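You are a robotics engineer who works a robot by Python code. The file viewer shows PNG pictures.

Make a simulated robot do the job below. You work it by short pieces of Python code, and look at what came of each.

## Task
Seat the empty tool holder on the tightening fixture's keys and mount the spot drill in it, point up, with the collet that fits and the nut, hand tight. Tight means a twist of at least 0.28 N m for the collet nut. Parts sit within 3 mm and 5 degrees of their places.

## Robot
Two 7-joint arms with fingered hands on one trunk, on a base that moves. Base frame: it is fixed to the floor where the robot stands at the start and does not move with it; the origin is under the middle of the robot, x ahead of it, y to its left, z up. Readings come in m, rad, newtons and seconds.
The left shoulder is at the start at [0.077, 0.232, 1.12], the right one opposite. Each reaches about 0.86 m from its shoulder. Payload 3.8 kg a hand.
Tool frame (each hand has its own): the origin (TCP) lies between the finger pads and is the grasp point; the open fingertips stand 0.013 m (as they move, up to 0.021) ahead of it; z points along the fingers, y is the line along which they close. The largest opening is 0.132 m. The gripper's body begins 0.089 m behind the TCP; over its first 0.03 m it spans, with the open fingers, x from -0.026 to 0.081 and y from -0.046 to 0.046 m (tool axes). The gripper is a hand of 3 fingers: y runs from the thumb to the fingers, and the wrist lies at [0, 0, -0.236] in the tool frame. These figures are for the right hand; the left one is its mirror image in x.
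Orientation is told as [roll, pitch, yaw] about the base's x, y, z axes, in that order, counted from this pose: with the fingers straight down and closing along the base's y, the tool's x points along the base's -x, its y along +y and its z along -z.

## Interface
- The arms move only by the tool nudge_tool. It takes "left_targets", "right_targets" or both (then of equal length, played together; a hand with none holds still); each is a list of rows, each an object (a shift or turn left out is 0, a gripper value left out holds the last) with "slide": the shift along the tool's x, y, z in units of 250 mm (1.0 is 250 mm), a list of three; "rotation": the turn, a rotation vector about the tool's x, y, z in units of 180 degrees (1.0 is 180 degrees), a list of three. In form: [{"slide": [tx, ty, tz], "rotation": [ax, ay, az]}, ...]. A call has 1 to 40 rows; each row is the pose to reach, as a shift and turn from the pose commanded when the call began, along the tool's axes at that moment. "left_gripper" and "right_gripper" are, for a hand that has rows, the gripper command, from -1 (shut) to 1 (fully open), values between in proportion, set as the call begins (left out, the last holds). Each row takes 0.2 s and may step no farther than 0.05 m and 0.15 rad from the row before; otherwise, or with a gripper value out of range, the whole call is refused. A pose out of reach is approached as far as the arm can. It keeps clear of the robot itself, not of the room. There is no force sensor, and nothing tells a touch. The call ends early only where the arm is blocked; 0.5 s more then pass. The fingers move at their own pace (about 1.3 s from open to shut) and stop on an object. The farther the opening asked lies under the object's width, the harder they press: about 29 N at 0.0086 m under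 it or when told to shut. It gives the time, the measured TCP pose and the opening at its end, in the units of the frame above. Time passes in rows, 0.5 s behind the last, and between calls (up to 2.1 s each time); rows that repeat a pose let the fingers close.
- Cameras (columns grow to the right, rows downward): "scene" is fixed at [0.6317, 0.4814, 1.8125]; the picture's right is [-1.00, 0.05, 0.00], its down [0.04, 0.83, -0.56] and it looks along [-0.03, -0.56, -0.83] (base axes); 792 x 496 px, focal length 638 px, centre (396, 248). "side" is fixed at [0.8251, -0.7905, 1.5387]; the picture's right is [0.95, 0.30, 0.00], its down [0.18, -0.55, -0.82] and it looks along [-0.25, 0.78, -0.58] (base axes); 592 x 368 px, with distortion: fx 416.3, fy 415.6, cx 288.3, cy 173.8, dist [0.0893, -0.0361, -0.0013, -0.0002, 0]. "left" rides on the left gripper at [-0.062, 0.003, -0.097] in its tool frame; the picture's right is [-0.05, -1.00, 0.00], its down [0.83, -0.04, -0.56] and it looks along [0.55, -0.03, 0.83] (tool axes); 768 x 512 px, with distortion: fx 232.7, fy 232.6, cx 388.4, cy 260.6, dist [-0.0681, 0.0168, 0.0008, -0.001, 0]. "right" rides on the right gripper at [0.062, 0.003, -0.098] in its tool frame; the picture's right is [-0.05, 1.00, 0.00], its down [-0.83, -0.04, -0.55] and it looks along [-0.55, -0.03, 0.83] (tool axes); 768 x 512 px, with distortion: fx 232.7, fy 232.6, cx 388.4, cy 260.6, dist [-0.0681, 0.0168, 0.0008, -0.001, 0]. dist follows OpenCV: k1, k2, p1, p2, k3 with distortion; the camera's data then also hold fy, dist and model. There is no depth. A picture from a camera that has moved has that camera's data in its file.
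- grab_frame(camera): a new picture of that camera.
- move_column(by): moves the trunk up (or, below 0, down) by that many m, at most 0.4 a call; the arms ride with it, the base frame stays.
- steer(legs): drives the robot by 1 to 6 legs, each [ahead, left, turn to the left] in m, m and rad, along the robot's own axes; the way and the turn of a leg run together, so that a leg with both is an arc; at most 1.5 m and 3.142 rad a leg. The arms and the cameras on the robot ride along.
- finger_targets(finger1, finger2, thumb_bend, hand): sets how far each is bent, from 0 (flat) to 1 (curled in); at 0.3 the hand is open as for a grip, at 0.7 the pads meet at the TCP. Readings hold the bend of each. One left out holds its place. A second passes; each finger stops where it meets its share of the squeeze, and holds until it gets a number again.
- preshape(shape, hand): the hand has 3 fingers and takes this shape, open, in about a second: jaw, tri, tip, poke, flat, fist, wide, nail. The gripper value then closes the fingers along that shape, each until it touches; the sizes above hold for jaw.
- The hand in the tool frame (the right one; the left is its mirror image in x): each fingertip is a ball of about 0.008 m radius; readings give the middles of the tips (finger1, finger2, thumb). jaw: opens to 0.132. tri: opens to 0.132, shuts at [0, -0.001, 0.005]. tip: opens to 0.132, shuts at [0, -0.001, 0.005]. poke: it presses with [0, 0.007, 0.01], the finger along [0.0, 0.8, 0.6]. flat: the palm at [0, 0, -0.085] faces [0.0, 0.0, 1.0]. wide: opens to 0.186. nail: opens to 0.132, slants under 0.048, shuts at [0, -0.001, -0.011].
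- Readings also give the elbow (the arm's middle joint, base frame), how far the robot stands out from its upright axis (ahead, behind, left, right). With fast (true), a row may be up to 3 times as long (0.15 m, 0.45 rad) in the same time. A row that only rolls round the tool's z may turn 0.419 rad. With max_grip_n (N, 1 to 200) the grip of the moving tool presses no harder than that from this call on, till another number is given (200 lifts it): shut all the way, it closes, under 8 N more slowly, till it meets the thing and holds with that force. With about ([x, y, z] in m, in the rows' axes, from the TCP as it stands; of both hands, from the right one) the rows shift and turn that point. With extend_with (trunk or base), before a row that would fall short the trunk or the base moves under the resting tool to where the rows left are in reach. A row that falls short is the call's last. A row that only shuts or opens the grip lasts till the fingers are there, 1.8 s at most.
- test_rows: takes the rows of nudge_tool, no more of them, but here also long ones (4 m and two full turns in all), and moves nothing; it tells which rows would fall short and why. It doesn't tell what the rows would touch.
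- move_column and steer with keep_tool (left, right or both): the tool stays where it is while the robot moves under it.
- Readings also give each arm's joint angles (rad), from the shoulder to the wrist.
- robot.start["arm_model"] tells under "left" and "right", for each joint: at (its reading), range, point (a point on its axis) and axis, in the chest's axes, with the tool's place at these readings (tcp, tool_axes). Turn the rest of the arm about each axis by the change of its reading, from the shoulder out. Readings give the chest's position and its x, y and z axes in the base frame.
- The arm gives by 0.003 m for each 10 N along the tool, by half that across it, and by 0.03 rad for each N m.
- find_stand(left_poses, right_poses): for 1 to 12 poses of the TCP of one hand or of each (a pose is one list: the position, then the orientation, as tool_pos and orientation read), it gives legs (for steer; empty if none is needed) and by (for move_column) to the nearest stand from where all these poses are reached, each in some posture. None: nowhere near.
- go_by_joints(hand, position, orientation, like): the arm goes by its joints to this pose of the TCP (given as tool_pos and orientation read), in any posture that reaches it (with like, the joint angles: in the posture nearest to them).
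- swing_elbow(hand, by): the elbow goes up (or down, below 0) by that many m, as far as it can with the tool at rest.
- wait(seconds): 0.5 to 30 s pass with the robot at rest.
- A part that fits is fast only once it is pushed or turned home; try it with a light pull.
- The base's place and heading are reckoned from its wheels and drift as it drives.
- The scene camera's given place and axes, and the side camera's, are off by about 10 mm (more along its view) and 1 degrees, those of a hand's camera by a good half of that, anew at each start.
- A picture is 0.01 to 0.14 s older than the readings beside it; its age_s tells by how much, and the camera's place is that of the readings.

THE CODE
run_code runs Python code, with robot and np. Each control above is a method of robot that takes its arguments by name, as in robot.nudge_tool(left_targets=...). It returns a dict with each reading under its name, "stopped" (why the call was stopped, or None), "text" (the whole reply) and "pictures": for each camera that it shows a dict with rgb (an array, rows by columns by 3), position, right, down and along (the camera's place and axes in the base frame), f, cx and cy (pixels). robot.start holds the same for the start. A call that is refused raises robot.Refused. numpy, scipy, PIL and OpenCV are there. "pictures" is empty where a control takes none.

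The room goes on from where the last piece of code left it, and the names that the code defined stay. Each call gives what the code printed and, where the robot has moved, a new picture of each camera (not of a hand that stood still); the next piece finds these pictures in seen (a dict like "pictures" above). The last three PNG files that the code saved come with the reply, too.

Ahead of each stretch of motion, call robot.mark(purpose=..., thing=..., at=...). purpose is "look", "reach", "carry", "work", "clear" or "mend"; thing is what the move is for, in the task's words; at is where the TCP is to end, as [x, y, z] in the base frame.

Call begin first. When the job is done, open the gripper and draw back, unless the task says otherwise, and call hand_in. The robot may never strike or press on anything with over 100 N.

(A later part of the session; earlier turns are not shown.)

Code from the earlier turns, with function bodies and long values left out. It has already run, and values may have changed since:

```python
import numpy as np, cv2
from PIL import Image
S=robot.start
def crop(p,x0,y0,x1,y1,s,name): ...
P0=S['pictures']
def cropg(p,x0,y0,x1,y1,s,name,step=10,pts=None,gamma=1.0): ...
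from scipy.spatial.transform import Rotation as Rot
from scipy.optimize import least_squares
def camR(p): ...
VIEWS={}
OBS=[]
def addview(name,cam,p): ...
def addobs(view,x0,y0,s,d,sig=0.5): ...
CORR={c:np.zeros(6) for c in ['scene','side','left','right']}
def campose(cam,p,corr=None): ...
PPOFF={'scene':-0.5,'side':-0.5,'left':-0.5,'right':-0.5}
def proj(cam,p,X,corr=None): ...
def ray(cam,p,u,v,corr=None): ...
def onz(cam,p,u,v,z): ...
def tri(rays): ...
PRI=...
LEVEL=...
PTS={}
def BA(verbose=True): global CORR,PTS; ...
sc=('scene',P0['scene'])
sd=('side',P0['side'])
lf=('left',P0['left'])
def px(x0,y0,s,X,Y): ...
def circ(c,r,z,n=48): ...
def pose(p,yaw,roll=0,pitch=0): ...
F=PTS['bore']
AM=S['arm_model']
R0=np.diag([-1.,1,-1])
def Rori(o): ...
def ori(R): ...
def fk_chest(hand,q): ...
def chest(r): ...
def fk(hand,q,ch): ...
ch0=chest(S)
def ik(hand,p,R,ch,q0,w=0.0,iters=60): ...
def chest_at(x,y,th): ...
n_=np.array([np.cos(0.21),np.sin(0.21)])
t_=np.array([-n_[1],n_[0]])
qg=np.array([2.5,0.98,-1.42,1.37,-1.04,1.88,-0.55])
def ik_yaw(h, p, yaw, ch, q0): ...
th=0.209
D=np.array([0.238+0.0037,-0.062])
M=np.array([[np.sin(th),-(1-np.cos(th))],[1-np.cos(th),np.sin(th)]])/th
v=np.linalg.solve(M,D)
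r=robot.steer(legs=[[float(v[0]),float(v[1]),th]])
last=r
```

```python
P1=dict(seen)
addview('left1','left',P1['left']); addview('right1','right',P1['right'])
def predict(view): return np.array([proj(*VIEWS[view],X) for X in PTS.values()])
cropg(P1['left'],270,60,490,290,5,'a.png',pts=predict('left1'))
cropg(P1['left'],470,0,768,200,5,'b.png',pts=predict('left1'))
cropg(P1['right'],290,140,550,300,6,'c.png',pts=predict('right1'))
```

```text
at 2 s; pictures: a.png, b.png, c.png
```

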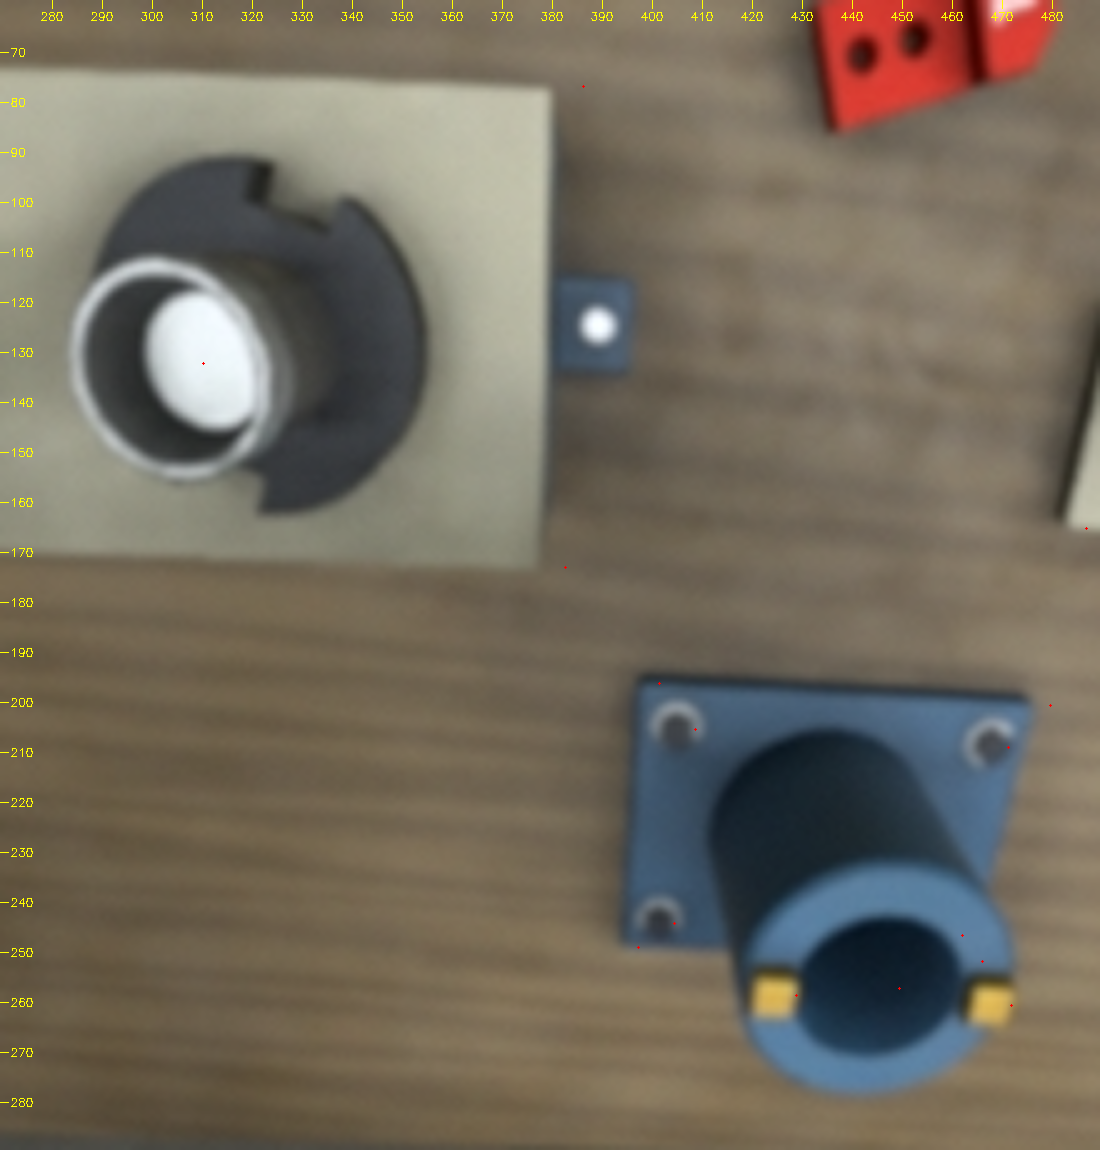

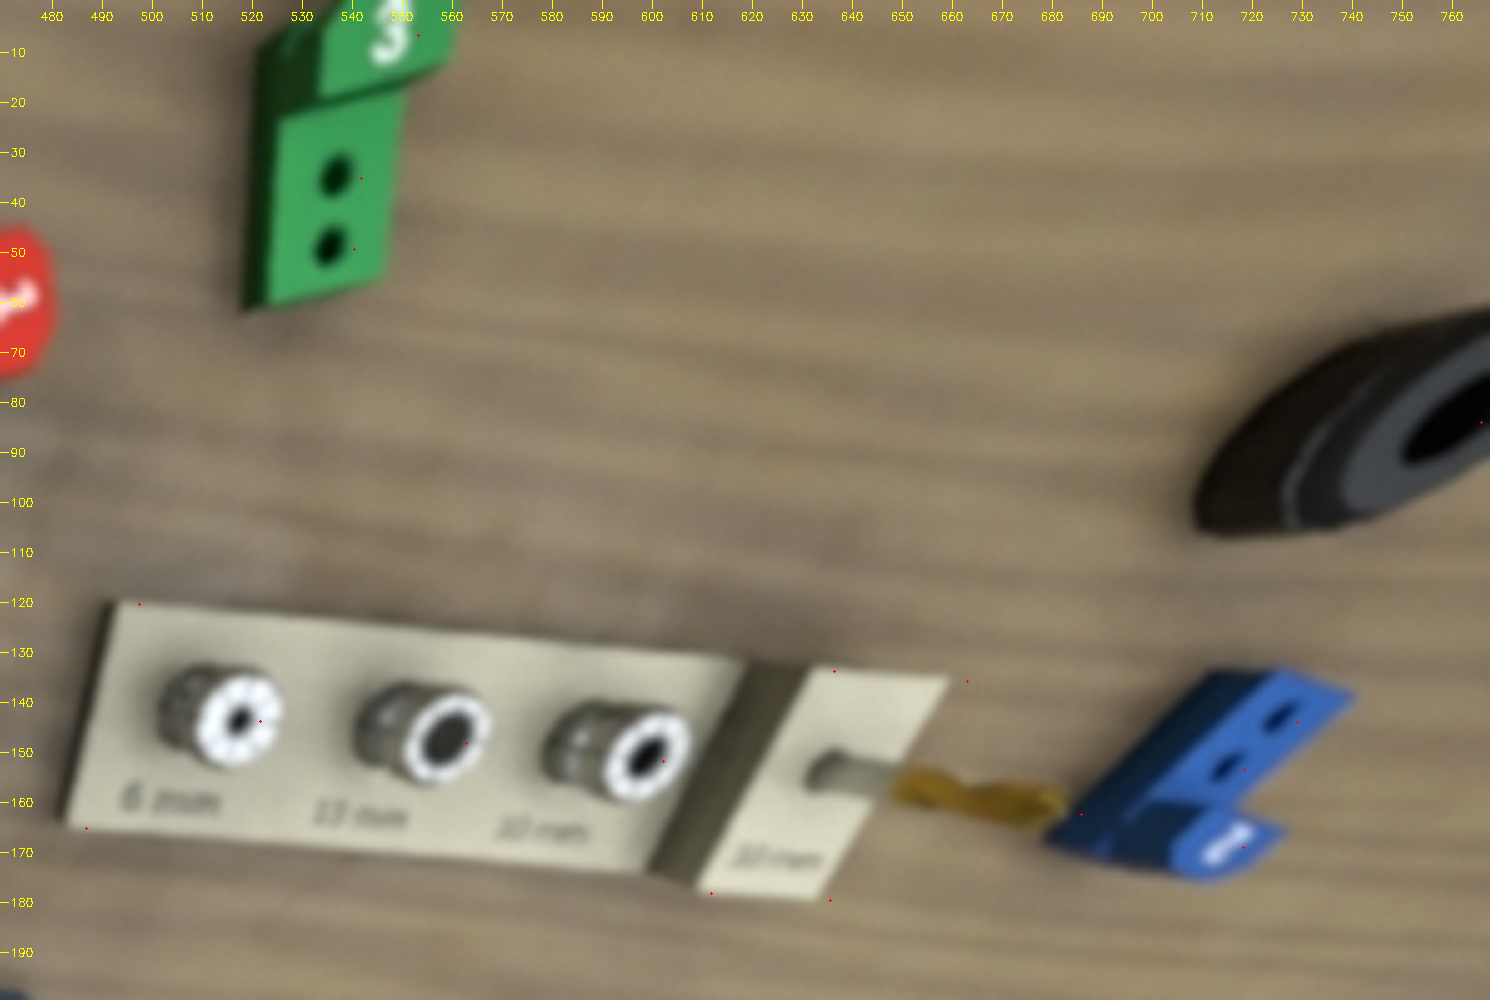

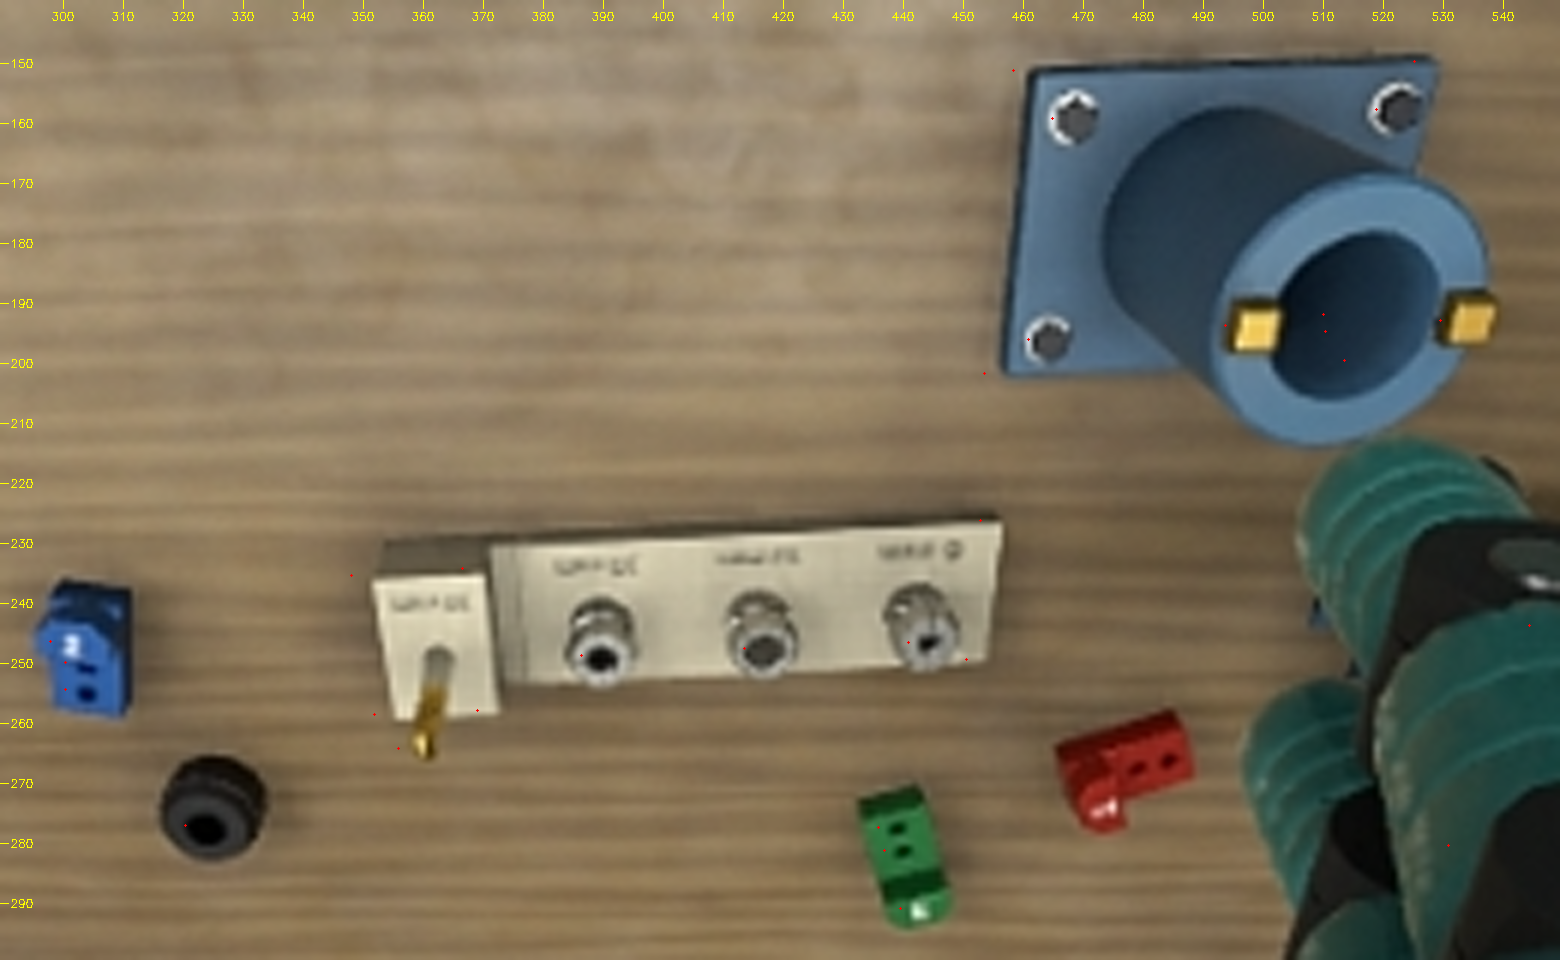

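```python
addobs('left1',270,60,5,dict(sFR=(552,89),sNR=(541,571),htop=(172,368),pFL=(640,684),pFR=(1032,703),pNL=(622,944),bFL=(677,731),bFR=(991,746),bNL=(659,921),keyL=(775,997),keyR=(990,1004),bore=(878,987)),0.5)
addobs('left1',470,0,5,dict(gh1=(336,175),gh2=(330,246),rFL=(117,601),rNL=(66,827),c6=(239,720),c13=(447,738),c10=(648,755),kFL=(813,666),kFR=(951,678),kNR=(818,898),kNL=(696,892),dtip=(1066,808),bh1=(1280,717),bh2=(1227,768),b2=(1228,843)),0.5)
addobs('right1',290,140,6,dict(pNR=(1031,74),pNL=(1438,62),pFR=(1004,376),bNR=(1076,121),bNL=(1400,110),bFR=(1050,342),keyR=(1257,330),keyL=(1472,322),bore=(1353,316),rNL=(1003,522),rFL=(986,660),c6=(928,643),c13=(764,651),c10=(601,659),kNR=(373,578),kNL=(485,573),kFL=(499,713),kFR=(395,719),dtip=(423,749),nut=(207,830),b2=(72,646),bh1=(86,693),gh2=(897,828),gh1=(902,851),g3=(919,909)),0.4)
DRIFT=np.zeros(3); VC={}
def campose(cam,p,corr=None):
    corr=corr or CORR
    d=corr[cam]; R=p.get('_R')
    if R is None: R=p['_R']=camR(p)
    vc=corr.get(id(p))
    if vc is not None: d=d+vc
    t,R=np.array(p['position'])+R@d[:3], R@Rot.from_rotvec(d[3:]).as_matrix()
    if p.get('_old'):
        dr=corr.get('drift',np.zeros(3)); Rz=Rot.from_euler('z',dr[2]).as_matrix(); t=Rz@t+[dr[0],dr[1],0]; R=Rz@R
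    return t,R
P0['left']['_old']=True; P0['right']['_old']=True
CAMS=['scene','side','left','right']
EXTRA=[]
VSIG=np.array([.0003,.0003,.0003,.0012,.0012,.0012])
def BA(show=None,verbose=True):
    global CORR,PTS
    from collections import Counter
    cnt=Counter(o[1] for o in OBS); names=sorted(n for n in cnt if cnt[n]>1); ix={n:i for i,n in enumerate(names)}
    X0=[PTS[n] if n in PTS else tri([ray(*VIEWS[o[0]],o[2],o[3]) for o in OBS if o[1]==n]) for n in names]
    byv={v:[o for o in OBS if o[0]==v and o[1] in ix] for v in VIEWS}; byv={v:l for v,l in byv.items() if l}
    hv=[v for v in byv if VIEWS[v][0] in('left','right')]
    arr={v:(np.array([ix[o[1]] for o in l]),np.array([o[2:4] for o in l]),np.array([o[4] for o in l])[:,None]) for v,l in byv.items()}
    k=27+6*len(hv)
    def unpack(x):
        corr={c:x[6*i:6*i+6] for i,c in enumerate(CAMS)}; corr['drift']=x[24:27]
        for i,v in enumerate(hv): corr[id(VIEWS[v][1])]=x[27+6*i:33+6*i]
        return corr,x[k:].reshape(-1,3)
    def res(x):
        corr,X=unpack(x); r=[]
        for v,(I,uv,sg) in arr.items(): r.append(((proj(*VIEWS[v],X[I],corr)-uv)/sg).ravel())
        for c in CAMS: r.append(corr[c]/np.array(PRI[c]))
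        r.append(corr['drift']/np.array([.008,.008,.012]))
        r.append((x[27:k].reshape(-1,6)/VSIG).ravel())
        for g in LEVEL:
            z=np.array([X[ix[n],2] for n in g if n in ix])
            if len(z)>1: r.append((z-z.mean())/0.0003)
        for f in EXTRA: r.append(f(corr,X,ix))
        return np.concatenate(r)
    x0=np.concatenate([CORR[c] for c in CAMS]+[CORR.get('drift',np.zeros(3))]+[CORR.get(id(VIEWS[v][1]),np.zeros(6)) for v in hv]+X0)
    s=least_squares(res,x0,loss='soft_l1',f_scale=2,x_scale=0.01,max_nfev=30)
    CORR,X=unpack(s.x); PTS={n:X[i] for i,n in enumerate(names)}
    sd_=np.sqrt(np.diag(np.linalg.inv(s.jac.T@s.jac)))
    if verbose:
        for i,c in enumerate(CAMS): print(c,np.round(CORR[c],4),np.round(sd_[6*i:6*i+6],4))
        print('drift',CORR['drift'])
        for i,n in enumerate(names):
            if show is None or n in show: print(n,np.round(PTS[n],4),np.round(sd_[k+3*i:k+3+3*i]*1e3,1))
        for v,l in byv.items():
            e=np.array([proj(*VIEWS[v],PTS[o[1]])-o[2:4] for o in l]); print(v,'rms',np.round(np.sqrt((e**2).mean()),2),np.round(CORR.get(id(VIEWS[v][1]),np.zeros(0))*1e3,1),[(o[1],np.round(x,1)) for o,x in zip(l,e) if np.abs(x).max()>2*o[4]])
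KEY=['bore','keyL','keyR','htop','c10','dtip','nut','otip','sFR','kFL','rFL','pFL']
BA(KEY)
def tool(r,h): return np.array(r[h+'_tool_pos']),Rori(r[h+'_orientation'])
def tips(r,h):
    p,R=tool(r,h); return p+np.array(r[h+'_fingertips'])@R.T
def ball(c,r,cam,p,n=40):
    t,_=campose(cam,p); d=c-t; L=np.linalg.norm(d); d/=L; a=np.cross(d,[0.3,0.5,0.8]);a/=np.linalg.norm(a);b=np.cross(d,a)
    an=np.linspace(0,2*np.pi,n,endpoint=False); rr=r*np.sqrt(1-(r/L)**2); cc=c-d*r*r/L
    return proj(cam,p,cc+rr*(np.outer(np.cos(an),a)+np.outer(np.sin(an),b)))
for h,nm in(('left','a.png'),('right','b.png')):
    pts=np.concatenate([ball(c,0.008,h,P1[h]) for c in tips(last,h)])
    a=cropg(P1[h],170,190,290,320,6,None,pts=pts); b=cropg(P1[h],480,190,600,320,6,None,pts=pts)
    Image.fromarray(np.hstack([a,b])).save(nm)
```

```text
scene [ 0.0034  0.002  -0.0151 -0.0049 -0.0186 -0.0085] [0.004  0.0039 0.0075 0.0031 0.0037 0.0042]
side [-0.0025 -0.0042  0.0038 -0.001   0.0036 -0.0003] [0.0045 0.0048 0.0078 0.0037 0.0041 0.0039]
left [ 0.003  -0.0011  0.0051  0.0014 -0.0004  0.007 ] [0.0032 0.0031 0.0035 0.0036 0.0031 0.0038]
right [0.0003 0.0017 0.0005 0.0019 0.0096 0.0014] [0.0031 0.0032 0.0035 0.0029 0.004  0.0037]
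drift [-0.0009  0.0038  0.0048]
bore [0.6117 0.0456 0.992 ] [3.1 3.  4.3]
c10 [ 0.7937 -0.1303  0.9214] [3.4 3.1 4.7]
dtip [ 0.8064 -0.1903  0.977 ] [3.4 3.3 4.4]
htop [0.7272 0.2245 1.0592] [3.2 3.7 4. ]
kFL [ 0.8263 -0.1641  0.9164] [3.5 3.3 4.7]
keyL [0.6057 0.0747 0.9989] [3.1 3.  4.2]
keyR [0.6182 0.0166 0.9988] [3.1 2.9 4.2]
nut [ 0.9068 -0.2757  0.9084] [4.  3.9 4.9]
otip [0.7059 0.3222 1.1261] [3.3 4.2 4. ]
pFL [0.6465 0.119  0.8927] [3.3 3.3 4.9]
rFL [0.7862 0.0222 0.8949] [3.4 3.1 4.9]
sFR [0.7826 0.1797 0.9859] [3.3 3.5 4.4]
scene0 rms 0.16 [] []
right0 rms 0.25 [ 0.1  0.1 -0.  -0.2  0.8  0.2] []
left0 rms 0.3 [ 0.1  0.   0.  -0.2  0.4  0.4] []
side0 rms 0.2 [] []
left1 rms 0.18 [-0.  -0.  -0.   0.2 -0.4 -0.2] []
right1 rms 0.18 [-0.1 -0.1  0.   0.2 -0.5 -0.1] []
at 2 s; pictures: a.png, b.png
```

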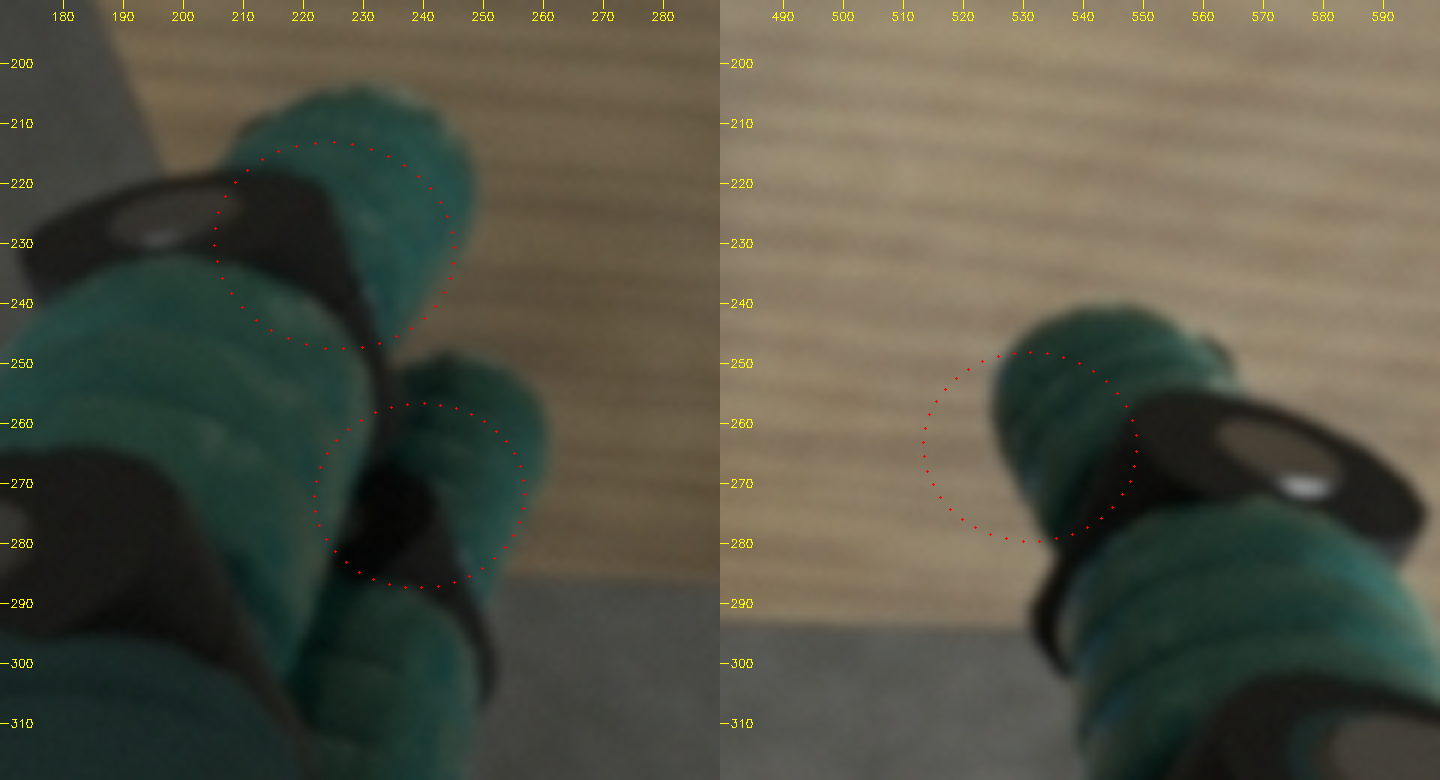

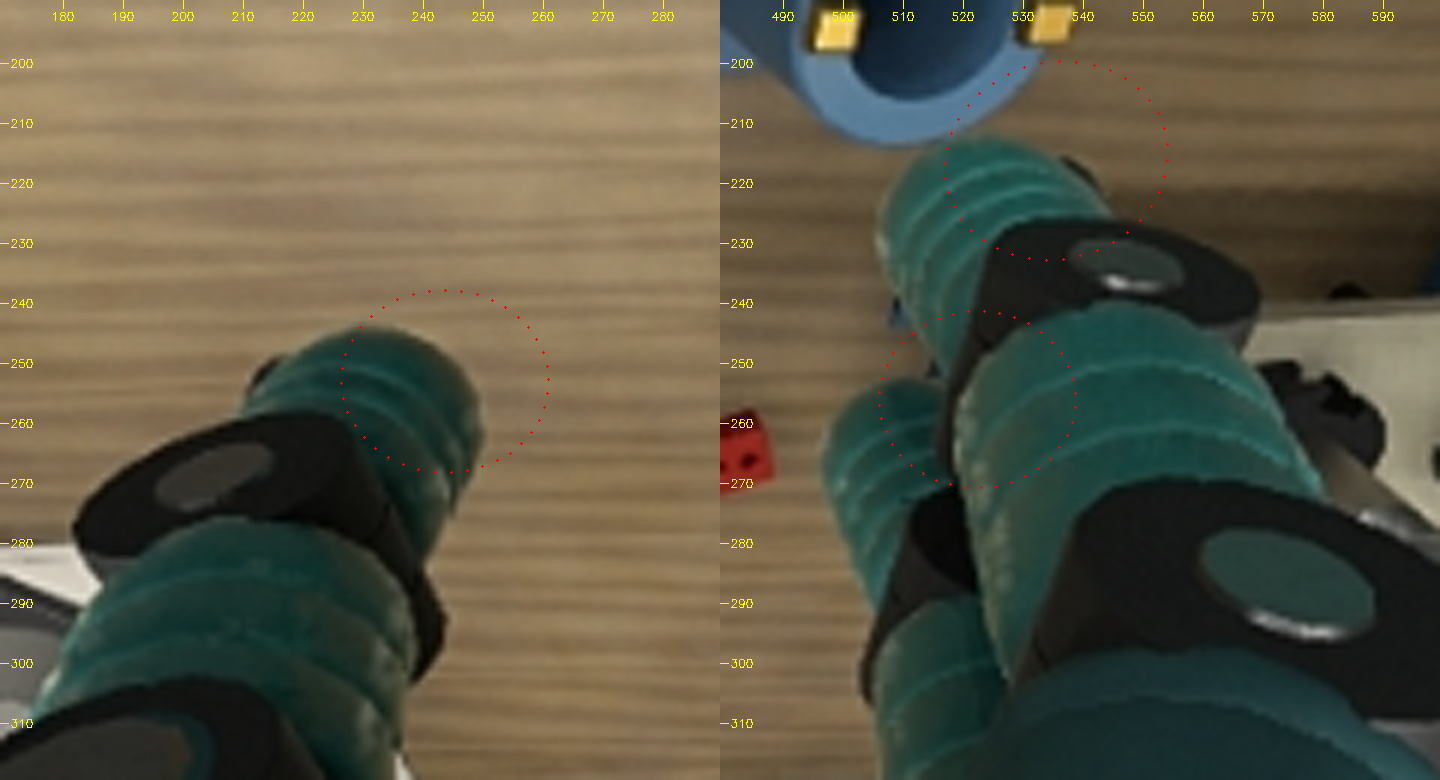

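```python
TIPN={'left':np.array([[-0.012,0.0741,0.005],[0.012,0.0741,0.005],[0,-0.075,0.004]]),'right':np.array([[0.012,0.0741,0.005],[-0.012,0.0741,0.005],[0,-0.075,0.004]])}
SIL={'left':[[px(170,190,6,*q) for q in [(362,86),(420,100),(462,140),(478,195),(300,100)]],[px(170,190,6,*q) for q in [(445,351),(500,366),(535,400),(549,445)]],[px(480,190,6,q[0]-720,q[1]) for q in [(1112,303),(1050,316),(1008,352),(992,405),(1170,316)]]],
 'right':[[px(480,190,6,q[0]-720,q[1]) for q in [(990,136),(930,155),(890,195),(876,240),(1040,146)]],[px(480,190,6,q[0]-720,q[1]) for q in [(920,377),(870,392),(835,428),(822,470)]],[px(170,190,6,*q) for q in [(372,327),(430,342),(468,378),(484,425),(315,340)]]]}
# camera pose in the tool frame, as given
CT={}
for h in('left','right'):
    p,R=tool(last,h); CT[h]=(R.T@(P1[h]['position']-p),R.T@camR(P1[h])); 
    p0,R0_=tool(S,h); print(h,CT[h][0],R0_.T@(P0[h]['position']-p0),Rot.from_matrix(CT[h][1].T@R0_.T@camR(P0[h])).as_rotvec())
def toolcam(h):
    q=dict(P1[h]); q['position']=CT[h][0]; q['_R']=CT[h][1]; return q
TC={h:toolcam(h) for h in CT}
def ndir(cam,p,u,v):
    K=np.array([[p['f'],0,p['cx']+PPOFF[cam]],[0,p.get('fy',p['f']),p['cy']+PPOFF[cam]],[0,0,1]])
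    n=cv2.undistortPointsIter(np.array([[[u,v]]],float),K,np.array(p.get('dist',np.zeros(5)),float),None,None,(3,100,1e-10))[0,0]
    d=np.array([n[0],n[1],1]); return d/np.linalg.norm(d)
SILD={h:[np.array([ndir(h,P1[h],*uv) for uv in l]) for l in SIL[h]] for h in SIL}
def silres(h,corr,rad=0.008):
    t,R=campose(h,TC[h],corr); r=[]
    for c,D in zip(TIPN[h],SILD[h]):
        d=D@R.T; r.append(np.linalg.norm(np.cross(d,c-t),axis=1)-rad)
    return np.concatenate(r)
EXTRA[:]=[lambda corr,X,ix: np.concatenate([silres('left',corr),silres('right',corr)])/0.0005]
BA(KEY)
for h in SIL: print(h,silres(h,CORR)*1e3)
pts=np.concatenate([ball(c,0.008,'scene',P1['scene'],16) for h in('left','right') for c in tips(last,h)])
a=cropg(P1['scene'],305,340,370,405,9,None,pts=pts); b=cropg(P1['scene'],390,55,455,120,9,None,pts=pts)
pts=np.concatenate([ball(c,0.008,'side',P1['side'],16) for h in('left','right') for c in tips(last,h)])
c=cropg(P1['side'],240,55,305,120,9,None,pts=pts,gamma=0.7); d=cropg(P1['side'],335,40,400,105,9,None,pts=pts,gamma=0.7)
Image.fromarray(np.vstack([np.hstack([a,b]),np.hstack([c,d])])).save('a.png')
```

```text
left [-0.0636  0.0037 -0.0958] [-0.0614  0.0038 -0.0981] [-0.002   0.0014 -0.0014]
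right [ 0.0604  0.003  -0.098 ] [ 0.0634  0.0029 -0.0978] [ 0.0013 -0.0026 -0.0006]
scene [ 0.0094  0.0043 -0.0137 -0.0053 -0.0196 -0.012 ] [0.0029 0.0029 0.0024 0.0029 0.0033 0.0029]
side [-0.0039 -0.008   0.0111 -0.0025  0.001  -0.0023] [0.0031 0.0039 0.0036 0.0037 0.0032 0.0033]
left [-0.0015  0.0021  0.0088 -0.0002  0.0009  0.0046] [0.0005 0.0004 0.0004 0.0035 0.0024 0.002 ]
right [ 0.0059 -0.0035  0.0001  0.      0.0096 -0.004 ] [0.0005 0.0004 0.0004 0.0025 0.0023 0.0021]
drift [-0.0009  0.0024  0.0039]
bore [0.6061 0.0485 0.9914] [0.9 0.7 1.2]
c10 [ 0.7882 -0.1259  0.9213] [1.2 0.9 1.5]
dtip [ 0.8011 -0.1855  0.9768] [1.2 1.  1.4]
htop [0.721  0.2273 1.0585] [0.7 0.7 1.4]
kFL [ 0.8208 -0.1594  0.9164] [1.3 1.  1.6]
keyL [0.6001 0.0775 0.9983] [0.8 0.6 1.1]
keyR [0.6127 0.0196 0.9983] [0.8 0.6 1.1]
nut [ 0.9015 -0.2703  0.9085] [1.6 1.4 1.9]
otip [0.6994 0.3245 1.1249] [1.  1.1 1.7]
pFL [0.6406 0.1218 0.8924] [1.1 0.8 1.5]
rFL [0.7802 0.0259 0.8947] [1.1 0.7 1.7]
sFR [0.7763 0.1828 0.9853] [0.9 0.7 1.5]
scene0 rms 0.16 [] []
right0 rms 0.27 [ 0.   0.1 -0.  -0.4  0.5  0.6] []
left0 rms 0.32 [ 0.   0.   0.1 -0.3  0.3  0.2] []
side0 rms 0.2 [] []
left1 rms 0.19 [-0.1 -0.   0.   0.3 -0.2 -0.6] []
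right1 rms 0.2 [-0.1  0.   0.   0.2 -0.7  0.7] []
left [-0.4775  0.0035  0.0863  0.099  -0.9278  0.295   0.0969 -0.172  -0.2972  0.1714  0.1414  0.1233  0.1288  0.4331]
right [-0.7589 -0.577  -0.0627  0.5022 -0.8119  0.0676 -0.2167 -0.3059  0.0255  0.7775  0.3573 -0.0588 -0.0701  1.0598]
at 2 s; pictures: a.png
```

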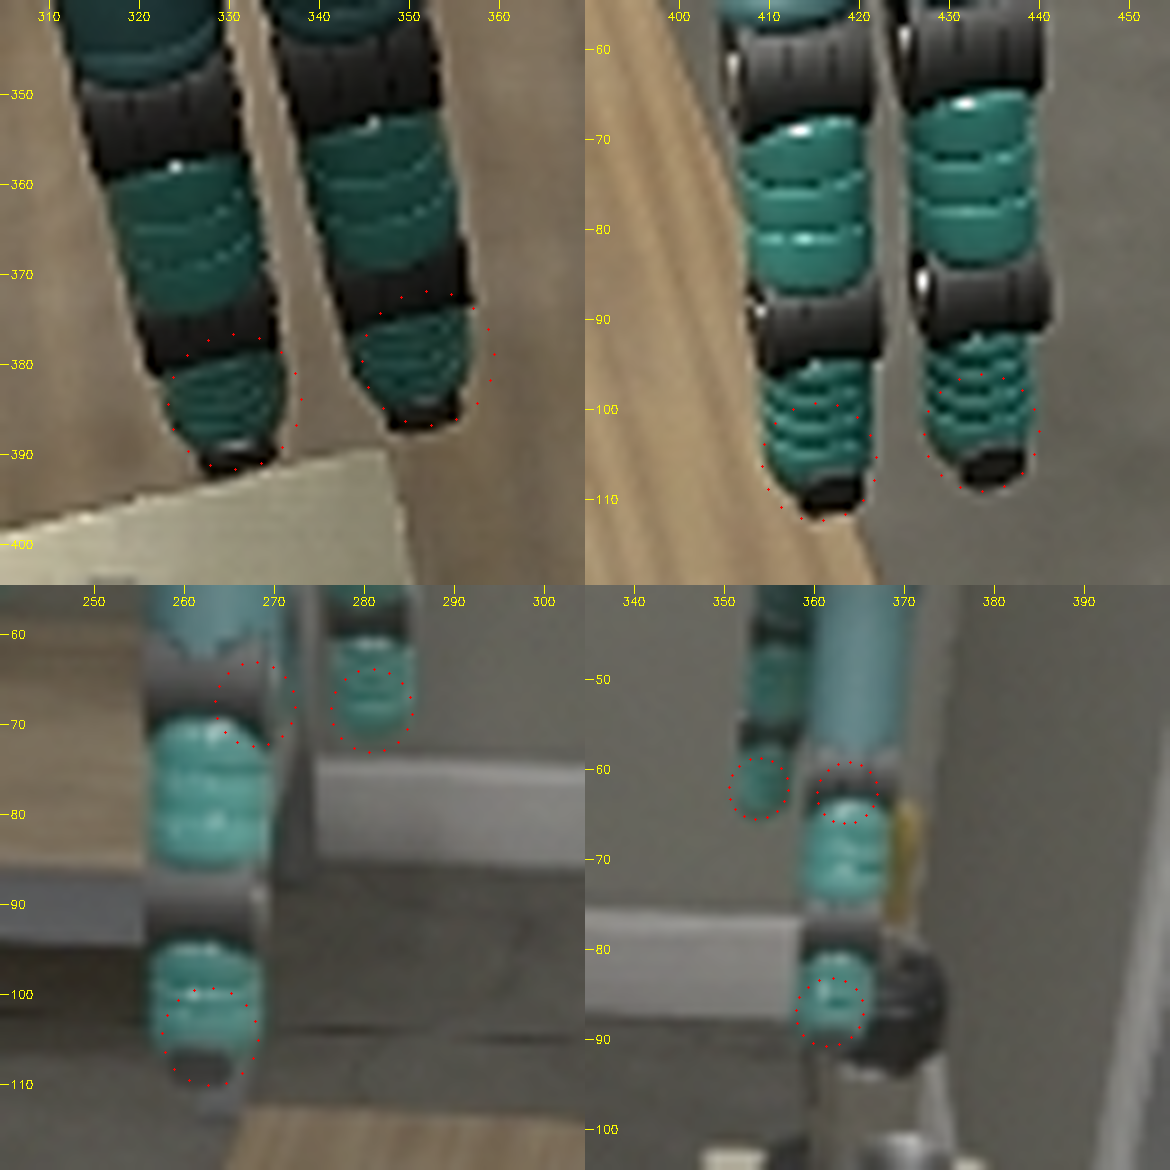

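```python
for i in range(2):
  for h in('left','right'):
    g=robot.grab_frame(camera=h)
    if i==0 and h=='left': print(g.keys()); print(g['text'])
    p=g['pictures'][h]
    print(h,p['position'],P1[h]['position'],p['along'],P1[h]['along'],g.get(h+'_tool_pos'),g.get(h+'_orientation'))
    a=cv2.cvtColor(p['rgb'],cv2.COLOR_RGB2GRAY).astype(np.float32)[50:300,250:560]; b=cv2.cvtColor(P1[h]['rgb'],cv2.COLOR_RGB2GRAY).astype(np.float32)[50:300,250:560]
    print(cv2.phaseCorrelate(a,b))
for h in('left','right'):
    print(h,fk(h,last[h+'_joint angles'],chest(last))[0],last[h+'_tool_pos'])
```

```text
dict_keys(['stopped', 'text', 'taken', 'pictures'])
taken
left [0.7589 0.1704 1.2632] [0.7589 0.1704 1.2632] [-0.5351 -0.1478 -0.8318] [-0.5351 -0.1478 -0.8318] None None
((0.01603409971383485, -0.002110077150291545), 1.004407121348381)
right [ 0.5328 -0.1824  1.36  ] [ 0.5328 -0.1824  1.36  ] [ 0.5491  0.0901 -0.8308] [ 0.5491  0.0901 -0.8308] None None
((-0.01244221862330619, -0.007070648178313377), 0.9915726139068604)
left [0.7589 0.1704 1.2632] [0.7589 0.1704 1.2632] [-0.5351 -0.1478 -0.8318] [-0.5351 -0.1478 -0.8318] None None
((0.00868081188451697, -0.0033198740063369314), 1.0122130082130432)
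right [ 0.5328 -0.1824  1.36  ] [ 0.5328 -0.1824  1.36  ] [ 0.5491  0.0901 -0.8308] [ 0.5491  0.0901 -0.8308] None None
((-0.010707719111877623, -0.00670143713622906), 0.9929797802448272)
left [0.6982 0.1542 1.1649] [0.6976, 0.1529, 1.1674]
right [ 0.5936 -0.172   1.2613] [0.5927, -0.1723, 1.2622]
at 2 s; pictures: none, as the robot has not moved
```

```python
MOUNTS={'left':[],'right':[]}
def logmount(r,h,p):
    t,R=tool(r,h); MOUNTS[h].append((R.T@(p['position']-t),R.T@camR(p)))
for h in('left','right'): logmount(S,h,P0[h]); logmount(last,h,P1[h])
NOM={'left':np.array([-0.062,0.003,-0.097]),'right':np.array([0.062,0.003,-0.098])}
def updmount():
    for h in NOM:
        t=np.clip(np.mean([m[0] for m in MOUNTS[h]],0),NOM[h]-0.0003,NOM[h]+0.0003); R=Rot.from_matrix(np.array([m[1] for m in MOUNTS[h]])).mean().as_matrix()
        CT[h]=(t,R); TC[h]['position']=t; TC[h]['_R']=R
updmount(); print(CT)
def toolc(h,p):
    R=camR(p)@CT[h][1].T; return np.array(p['position'])-R@CT[h][0],R
BA(KEY)
for h in SIL: print(h,silres(h,CORR)*1e3, toolc(h,P1[h])[0], ori(toolc(h,P1[h])[1]))
def holder_pts(c,ztop,ang,tilt=None):
    zf=ztop-0.0575
    a=np.array([np.cos(ang),np.sin(ang)]); b=np.array([-a[1],a[0]]); L=[circ(c,0.0158,ztop,32),circ(c,0.0315,zf,72)]
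    for s in(1,-1):
        for w in (1,-1):
            for rr in np.linspace(0.0228,0.0304,4): L.append([[*(c[:2]+s*rr*a+w*0.0083*b),zf]])
        for w in np.linspace(-1,1,5): L.append([[*(c[:2]+s*0.0228*a+w*0.0083*b),zf]])
    return np.concatenate(L)
h_=PTS['htop']
allp=holder_pts(h_,h_[2],np.radians(-7.7))
cropg(P1['left'],275,80,365,170,12,'a.png',pts=proj(*VIEWS['left1'],allp),gamma=0.7)
cropg(P1['scene'],285,395,355,465,14,'b.png',pts=proj(*sc,allp),gamma=0.7)
```

```text
{'left': (array([-0.0623,  0.0033, -0.097 ]), array([[-0.0504,  0.8302,  0.5551],
       [-0.9987, -0.042 , -0.0279],
       [ 0.0001, -0.5558,  0.8313]])), 'right': (array([ 0.0619,  0.0029, -0.0979]), array([[-0.0529, -0.8317, -0.5527],
       [ 0.9986, -0.0427, -0.0312],
       [ 0.0023, -0.5536,  0.8328]]))}
scene [ 0.0086  0.006  -0.0139 -0.0046 -0.02   -0.0114] [0.0029 0.0029 0.0024 0.0029 0.0033 0.0029]
side [-0.0027 -0.0071  0.0106 -0.0023  0.0012 -0.0023] [0.0031 0.0038 0.0036 0.0037 0.0032 0.0033]
left [-0.002   0.0003  0.0089  0.0003  0.0018  0.0054] [0.0005 0.0004 0.0004 0.0035 0.0024 0.002 ]
right [ 0.0065 -0.002   0.0009  0.0012  0.0085 -0.0042] [0.0005 0.0004 0.0004 0.0025 0.0023 0.0021]
drift [-0.0011  0.003   0.0036]
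bore [0.6075 0.0491 0.9905] [0.9 0.7 1.2]
c10 [ 0.7897 -0.1257  0.9202] [1.2 0.9 1.5]
dtip [ 0.8026 -0.1853  0.9759] [1.2 1.  1.4]
htop [0.7224 0.228  1.0574] [0.7 0.7 1.4]
kFL [ 0.8223 -0.1593  0.9154] [1.3 1.  1.6]
keyL [0.6015 0.0782 0.9973] [0.8 0.7 1.1]
keyR [0.6141 0.0203 0.9973] [0.8 0.7 1.1]
nut [ 0.9031 -0.2704  0.9075] [1.6 1.4 1.9]
otip [0.7008 0.3254 1.1241] [1.  1.1 1.7]
pFL [0.642  0.1224 0.8913] [1.1 0.8 1.5]
rFL [0.7817 0.0263 0.8936] [1.1 0.7 1.7]
sFR [0.7777 0.1835 0.9843] [0.9 0.7 1.5]
scene0 rms 0.16 [] []
right0 rms 0.26 [ 0.   0.1 -0.  -0.4  0.6  0.5] []
left0 rms 0.3 [ 0.   0.   0.1 -0.3  0.3  0.2] []
side0 rms 0.2 [] []
left1 rms 0.19 [-0.1 -0.  -0.   0.3 -0.2 -0.6] []
right1 rms 0.19 [-0.1 -0.   0.   0.3 -0.8  0.7] []
left [-0.4822 -0.0221  0.0455  0.0521 -0.9083  0.2936  0.0777 -0.2034 -0.3335  0.1862  0.107   0.0561  0.0518  0.4925] [0.6989 0.1536 1.1662] [-0.0027 -0.001   0.215 ]
right [-0.7597 -0.5696 -0.0564  0.5017 -0.8243  0.1312 -0.1404 -0.2467  0.0471  0.7605  0.3685 -0.0207 -0.0132  1.0231] [ 0.5942 -0.1717  1.2623] [ 0.0042 -0.0037  0.2124]
at 2 s; pictures: a.png, b.png
```

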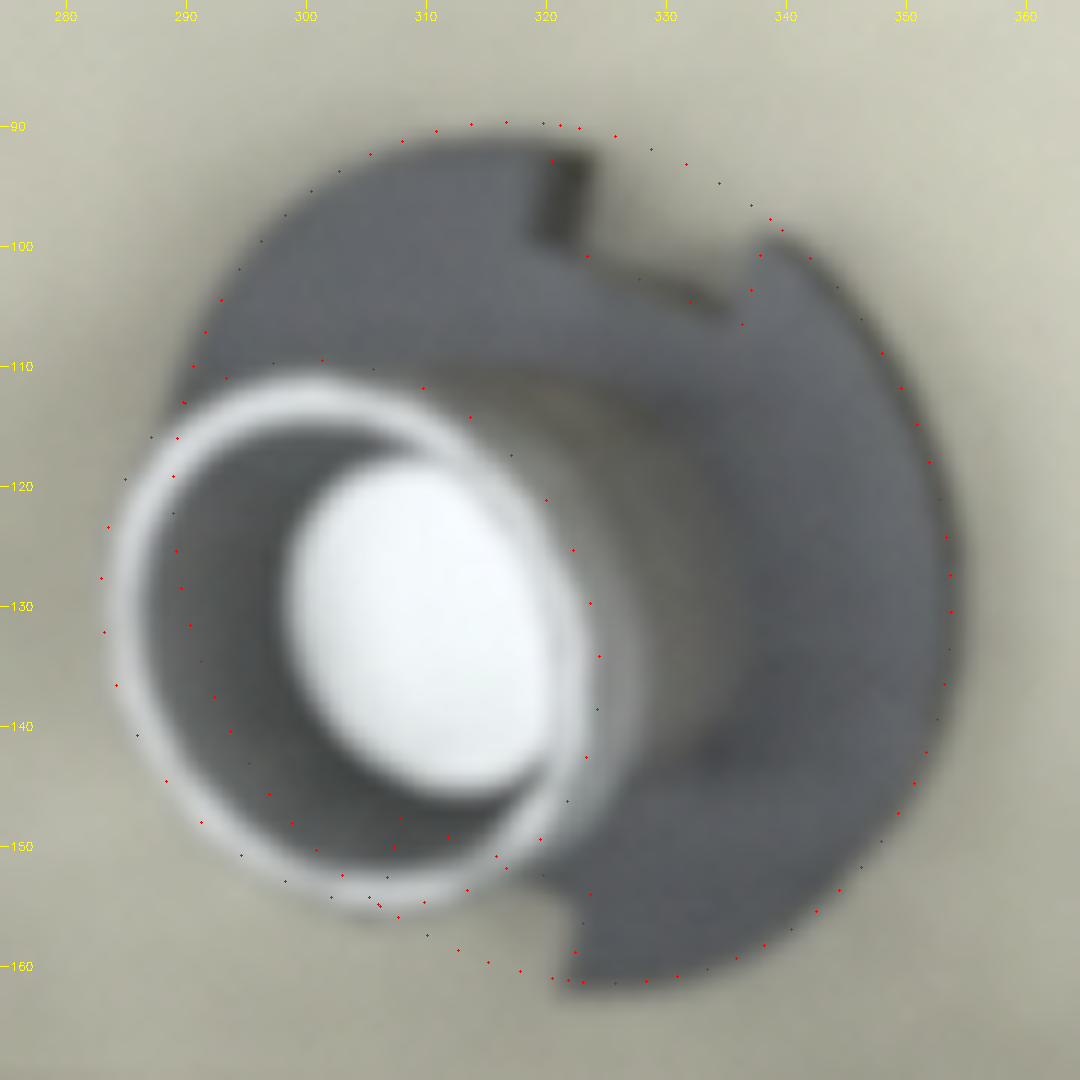

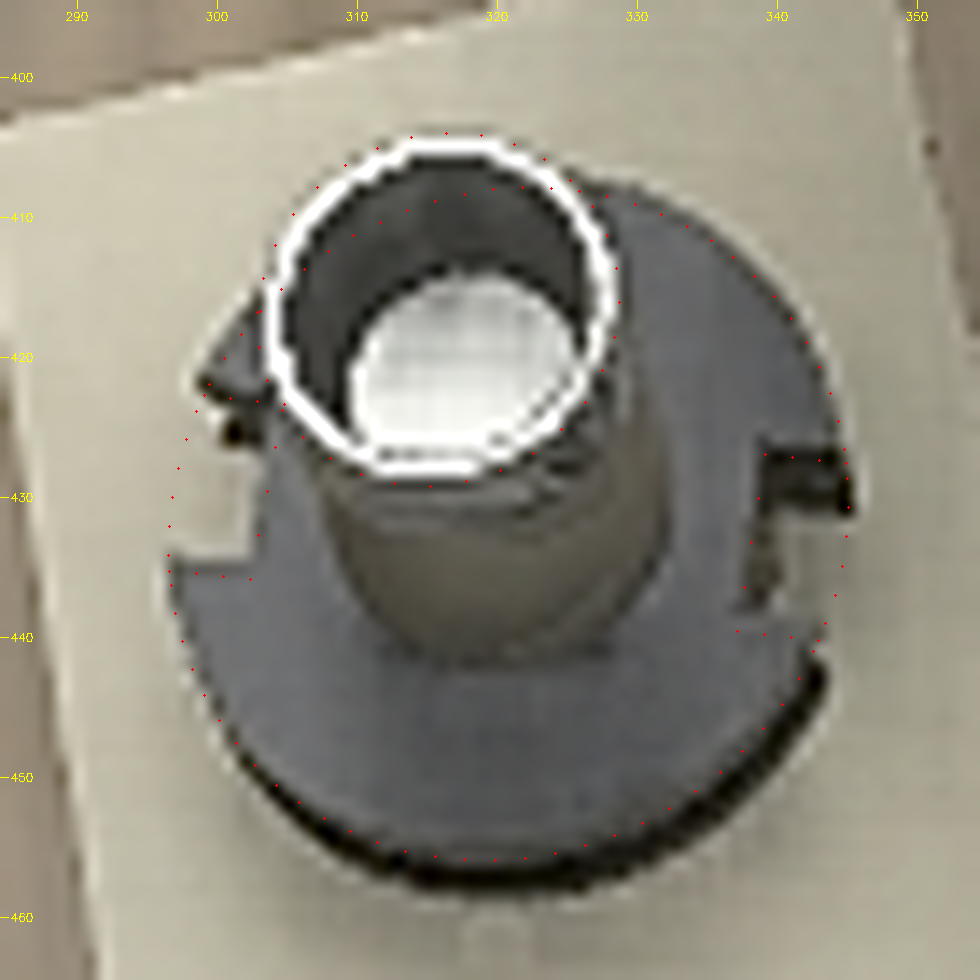

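```python
from scipy.interpolate import CubicSpline, PchipInterpolator
CMD={h:toolc(h,P1[h]) for h in('left','right')}
YAW={'left':ori(CMD['left'][1])[2],'right':ori(CMD['right'][1])[2]}
def gval(gap): return float(np.clip(2*gap/0.132-1,-1,1))
def rows_from(h,poses):
    p0,Rc=CMD[h]; rows=[]; prev=np.zeros(3)
    for p,R in poses:
        rv=Rot.from_matrix(Rc.T@R).as_rotvec(); n=np.linalg.norm(rv)
        if n>1e-6:
            c=[rv*(n+2*np.pi*k)/n for k in(-1,0,1)]; rv=min(c,key=lambda x:np.linalg.norm(x-prev))
        prev=rv
        rows.append({'slide':[float(x) for x in Rc.T@(p-p0)/0.25],'rotation':[float(x) for x in rv/np.pi]})
    return rows
def path(h,wps,vmax=0.035,wmax=0.13,vend=None,vstart=None,y0=None):
    """wps: [x,y,z,yaw(,roll,pitch)] or with a last speed entry via tuple; smooth monotone curve, eased ends"""
    p0,Rc=CMD[h]; o=ori(Rc); 
    W=[[*p0,YAW[h],o[0],o[1]]]+[list(w)+[0,0][:6-len(w)] for w in wps]; W=np.array(W,float)
    d=np.maximum(np.linalg.norm(np.diff(W[:,:3],axis=0),axis=1)/vmax,np.linalg.norm(np.diff(W[:,3:],axis=0),axis=1)/wmax)+1e-6
    s=np.concatenate([[0],np.cumsum(d)]); f=PchipInterpolator(s,W) if len(W)>2 else (lambda x:W[0]+np.outer(x,W[1]-W[0])/s[-1])
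    ss=np.linspace(0,s[-1],2000); Q=f(ss)
    dl=np.maximum(np.linalg.norm(np.diff(Q[:,:3],axis=0),axis=1)/vmax,np.linalg.norm(np.diff(Q[:,3:],axis=0),axis=1)/wmax)
    L=np.concatenate([[0],np.cumsum(dl)]); mid=(L[1:]+L[:-1])/2
    ve=(vend or 0.3*vmax)/vmax; vs=(vstart or 0.4*vmax)/vmax; acc=0.3
    v=np.minimum(1,np.minimum(np.sqrt(vs**2+2*acc*mid),np.sqrt(ve**2+2*acc*0.6*(L[-1]-mid))))
    T=np.concatenate([[0],np.cumsum(dl/v)]); n=max(1,int(np.ceil(T[-1])))
    return f(np.interp(np.arange(1,n+1)/n*T[-1],T,ss))
def poses_of(Q): return [(q[:3].copy(),Rori([q[4],q[5],q[3]])) for q in Q]
LOG=[]
def run(h,Q,grip=None,**kw):
    global last
    Q=np.atleast_2d(np.array(Q,float))
    if Q.shape[1]==4: Q=np.hstack([Q,np.zeros((len(Q),2))])
    ps=poses_of(Q); a={h+'_targets':rows_from(h,ps)}
    if grip is not None: a[h+'_gripper']=grip
    r=robot.nudge_tool(**a,**kw); last=r; LOG.append(r)
    CMD[h]=ps[-1]; YAW[h]=Q[-1][3]
    report(h,r); return r
def report(h,r):
    print('t',r['clock'],'stopped',r['stopped'],'| cmd',CMD[h][0],ori(CMD[h][1]))
    print(' read',r[h+'_tool_pos'],r[h+'_orientation'],'gap',r[h+'_finger_gap'],'bend',r[h+'_bend'])
    if h in r['pictures']:
        logmount(r,h,r['pictures'][h]); t,R=toolc(h,r['pictures'][h]); print(' cam ',t,ori(R))
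    print(' tips',r[h+'_fingertips'],'q',r[h+'_joint angles'],'chest',r['chest position'])
    extra=[l for l in r['text'].split('\n') if l.split(':')[0] not in r]
    if extra: print(' text',extra)
def test(h,Q):
    Q=np.atleast_2d(np.array(Q,float))
    if Q.shape[1]==4: Q=np.hstack([Q,np.zeros((len(Q),2))])
    r=robot.test_rows(**{h+'_targets':rows_from(h,poses_of(Q))}); print(len(Q),'rows:',r['text'])
def here(h):
    o=ori(CMD[h][1]); return [*CMD[h][0],YAW[h],o[0],o[1]]
HY=np.radians(-7.7); HC=np.array([0.7221,0.2276]); 
G=HC-Rori([0,0,HY])[:2,1]*0.001
Q=path('left',[[G[0]-0.002,G[1]-0.008,1.145,HY+0.03],[G[0],G[1],1.09,HY],[G[0],G[1],1.028,HY]],vmax=0.03)
print(Q); test('left',Q)
robot.mark(purpose='reach',thing='empty tool holder',at=[float(G[0]),float(G[1]),1.028])
r=run('left',Q,grip=gval(0.06))
```

```text
[[ 0.7033  0.1669  1.1656  0.1488 -0.0021 -0.0008]
 [ 0.7099  0.1871  1.1624  0.048  -0.0012 -0.0005]
 [ 0.7178  0.2114  1.1524 -0.0717 -0.0002 -0.0001]
 [ 0.7211  0.2232  1.1282 -0.1218  0.      0.    ]
 [ 0.7219  0.2263  1.1002 -0.1333  0.      0.    ]
 [ 0.722   0.2266  1.075  -0.1344  0.      0.    ]
 [ 0.722   0.2266  1.0545 -0.1344  0.      0.    ]
 [ 0.722   0.2266  1.0389 -0.1344  0.      0.    ]
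 [ 0.722   0.2266  1.028  -0.1344  0.      0.    ]]
9 rows: every row is in reach
left fingertips at the last pose, as now bent (base frame): [[0.744, 0.298, 1.023], [0.72, 0.302, 1.023], [0.712, 0.152, 1.023]]
t 4.7 stopped None | cmd [0.722  0.2266 1.028 ] [ 0.      0.     -0.1344]
 read [0.7209, 0.2271, 1.0274] [0.002, 0.004, -0.134] gap 0.0597 bend [0.52, 0.52, 0.52]
 tips [[-0.0116, 0.0381, 0.0043], [0.0124, 0.0384, 0.0052], [0.0008, -0.0387, 0.004]] q [2.251, 1.14, -1.496, 1.576, -1.201, 1.639, -0.997] chest [0.272, -0.0539, 1.1008]
at 5 s; pictures: scene, left, side
```

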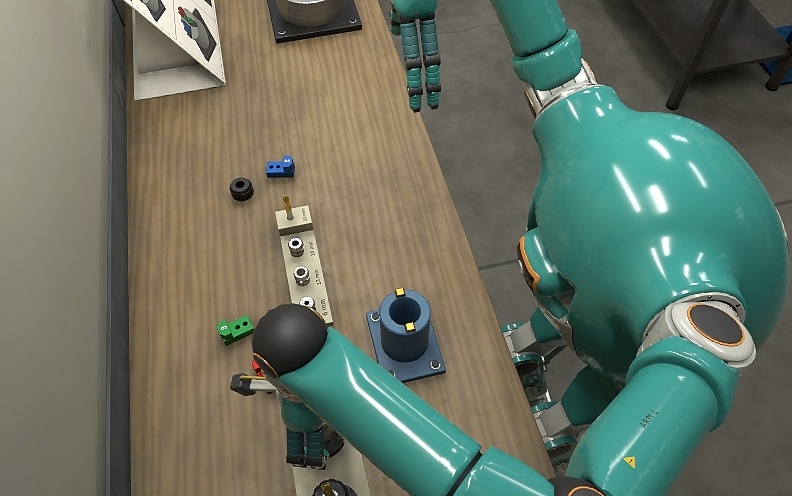

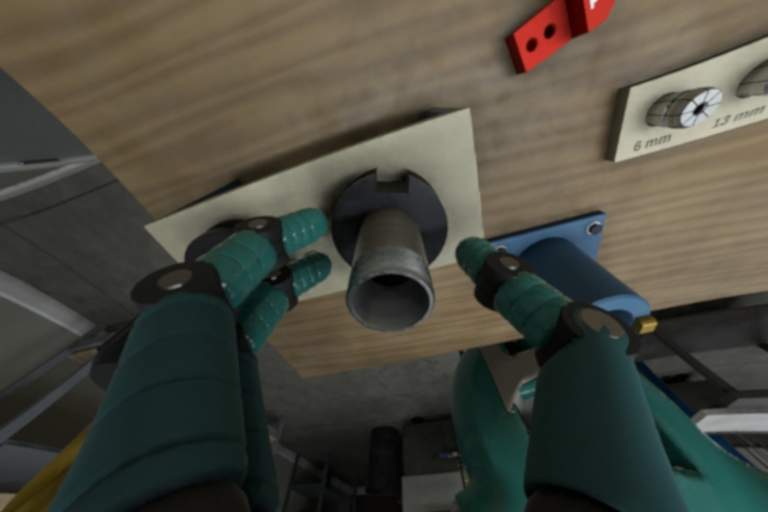

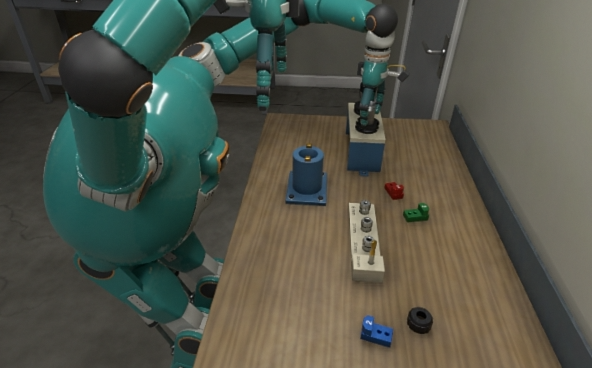

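```python
P2=dict(seen); addview('left2','left',P2['left'])
t,R=toolc('left',P2['left']); print(t,ori(R)); logmount(last,'left',P2['left'])
allp=holder_pts(PTS['htop'],PTS['htop'][2],HY)
pts=np.concatenate([proj(*VIEWS['left2'],allp),predict('left2')]+[ball(c,0.008,'left',P2['left']) for c in t+np.array(last['left_fingertips'])@R.T])
cropg(P2['left'],280,150,510,345,6,'a.png',pts=pts,gamma=0.7)
cropg(P2['left'],440,20,768,345,4,'b.png',pts=pts)
```

```text
[0.7207 0.2264 1.0279] [ 0.0025  0.0032 -0.1327]
at 5 s; pictures: a.png, b.png
```

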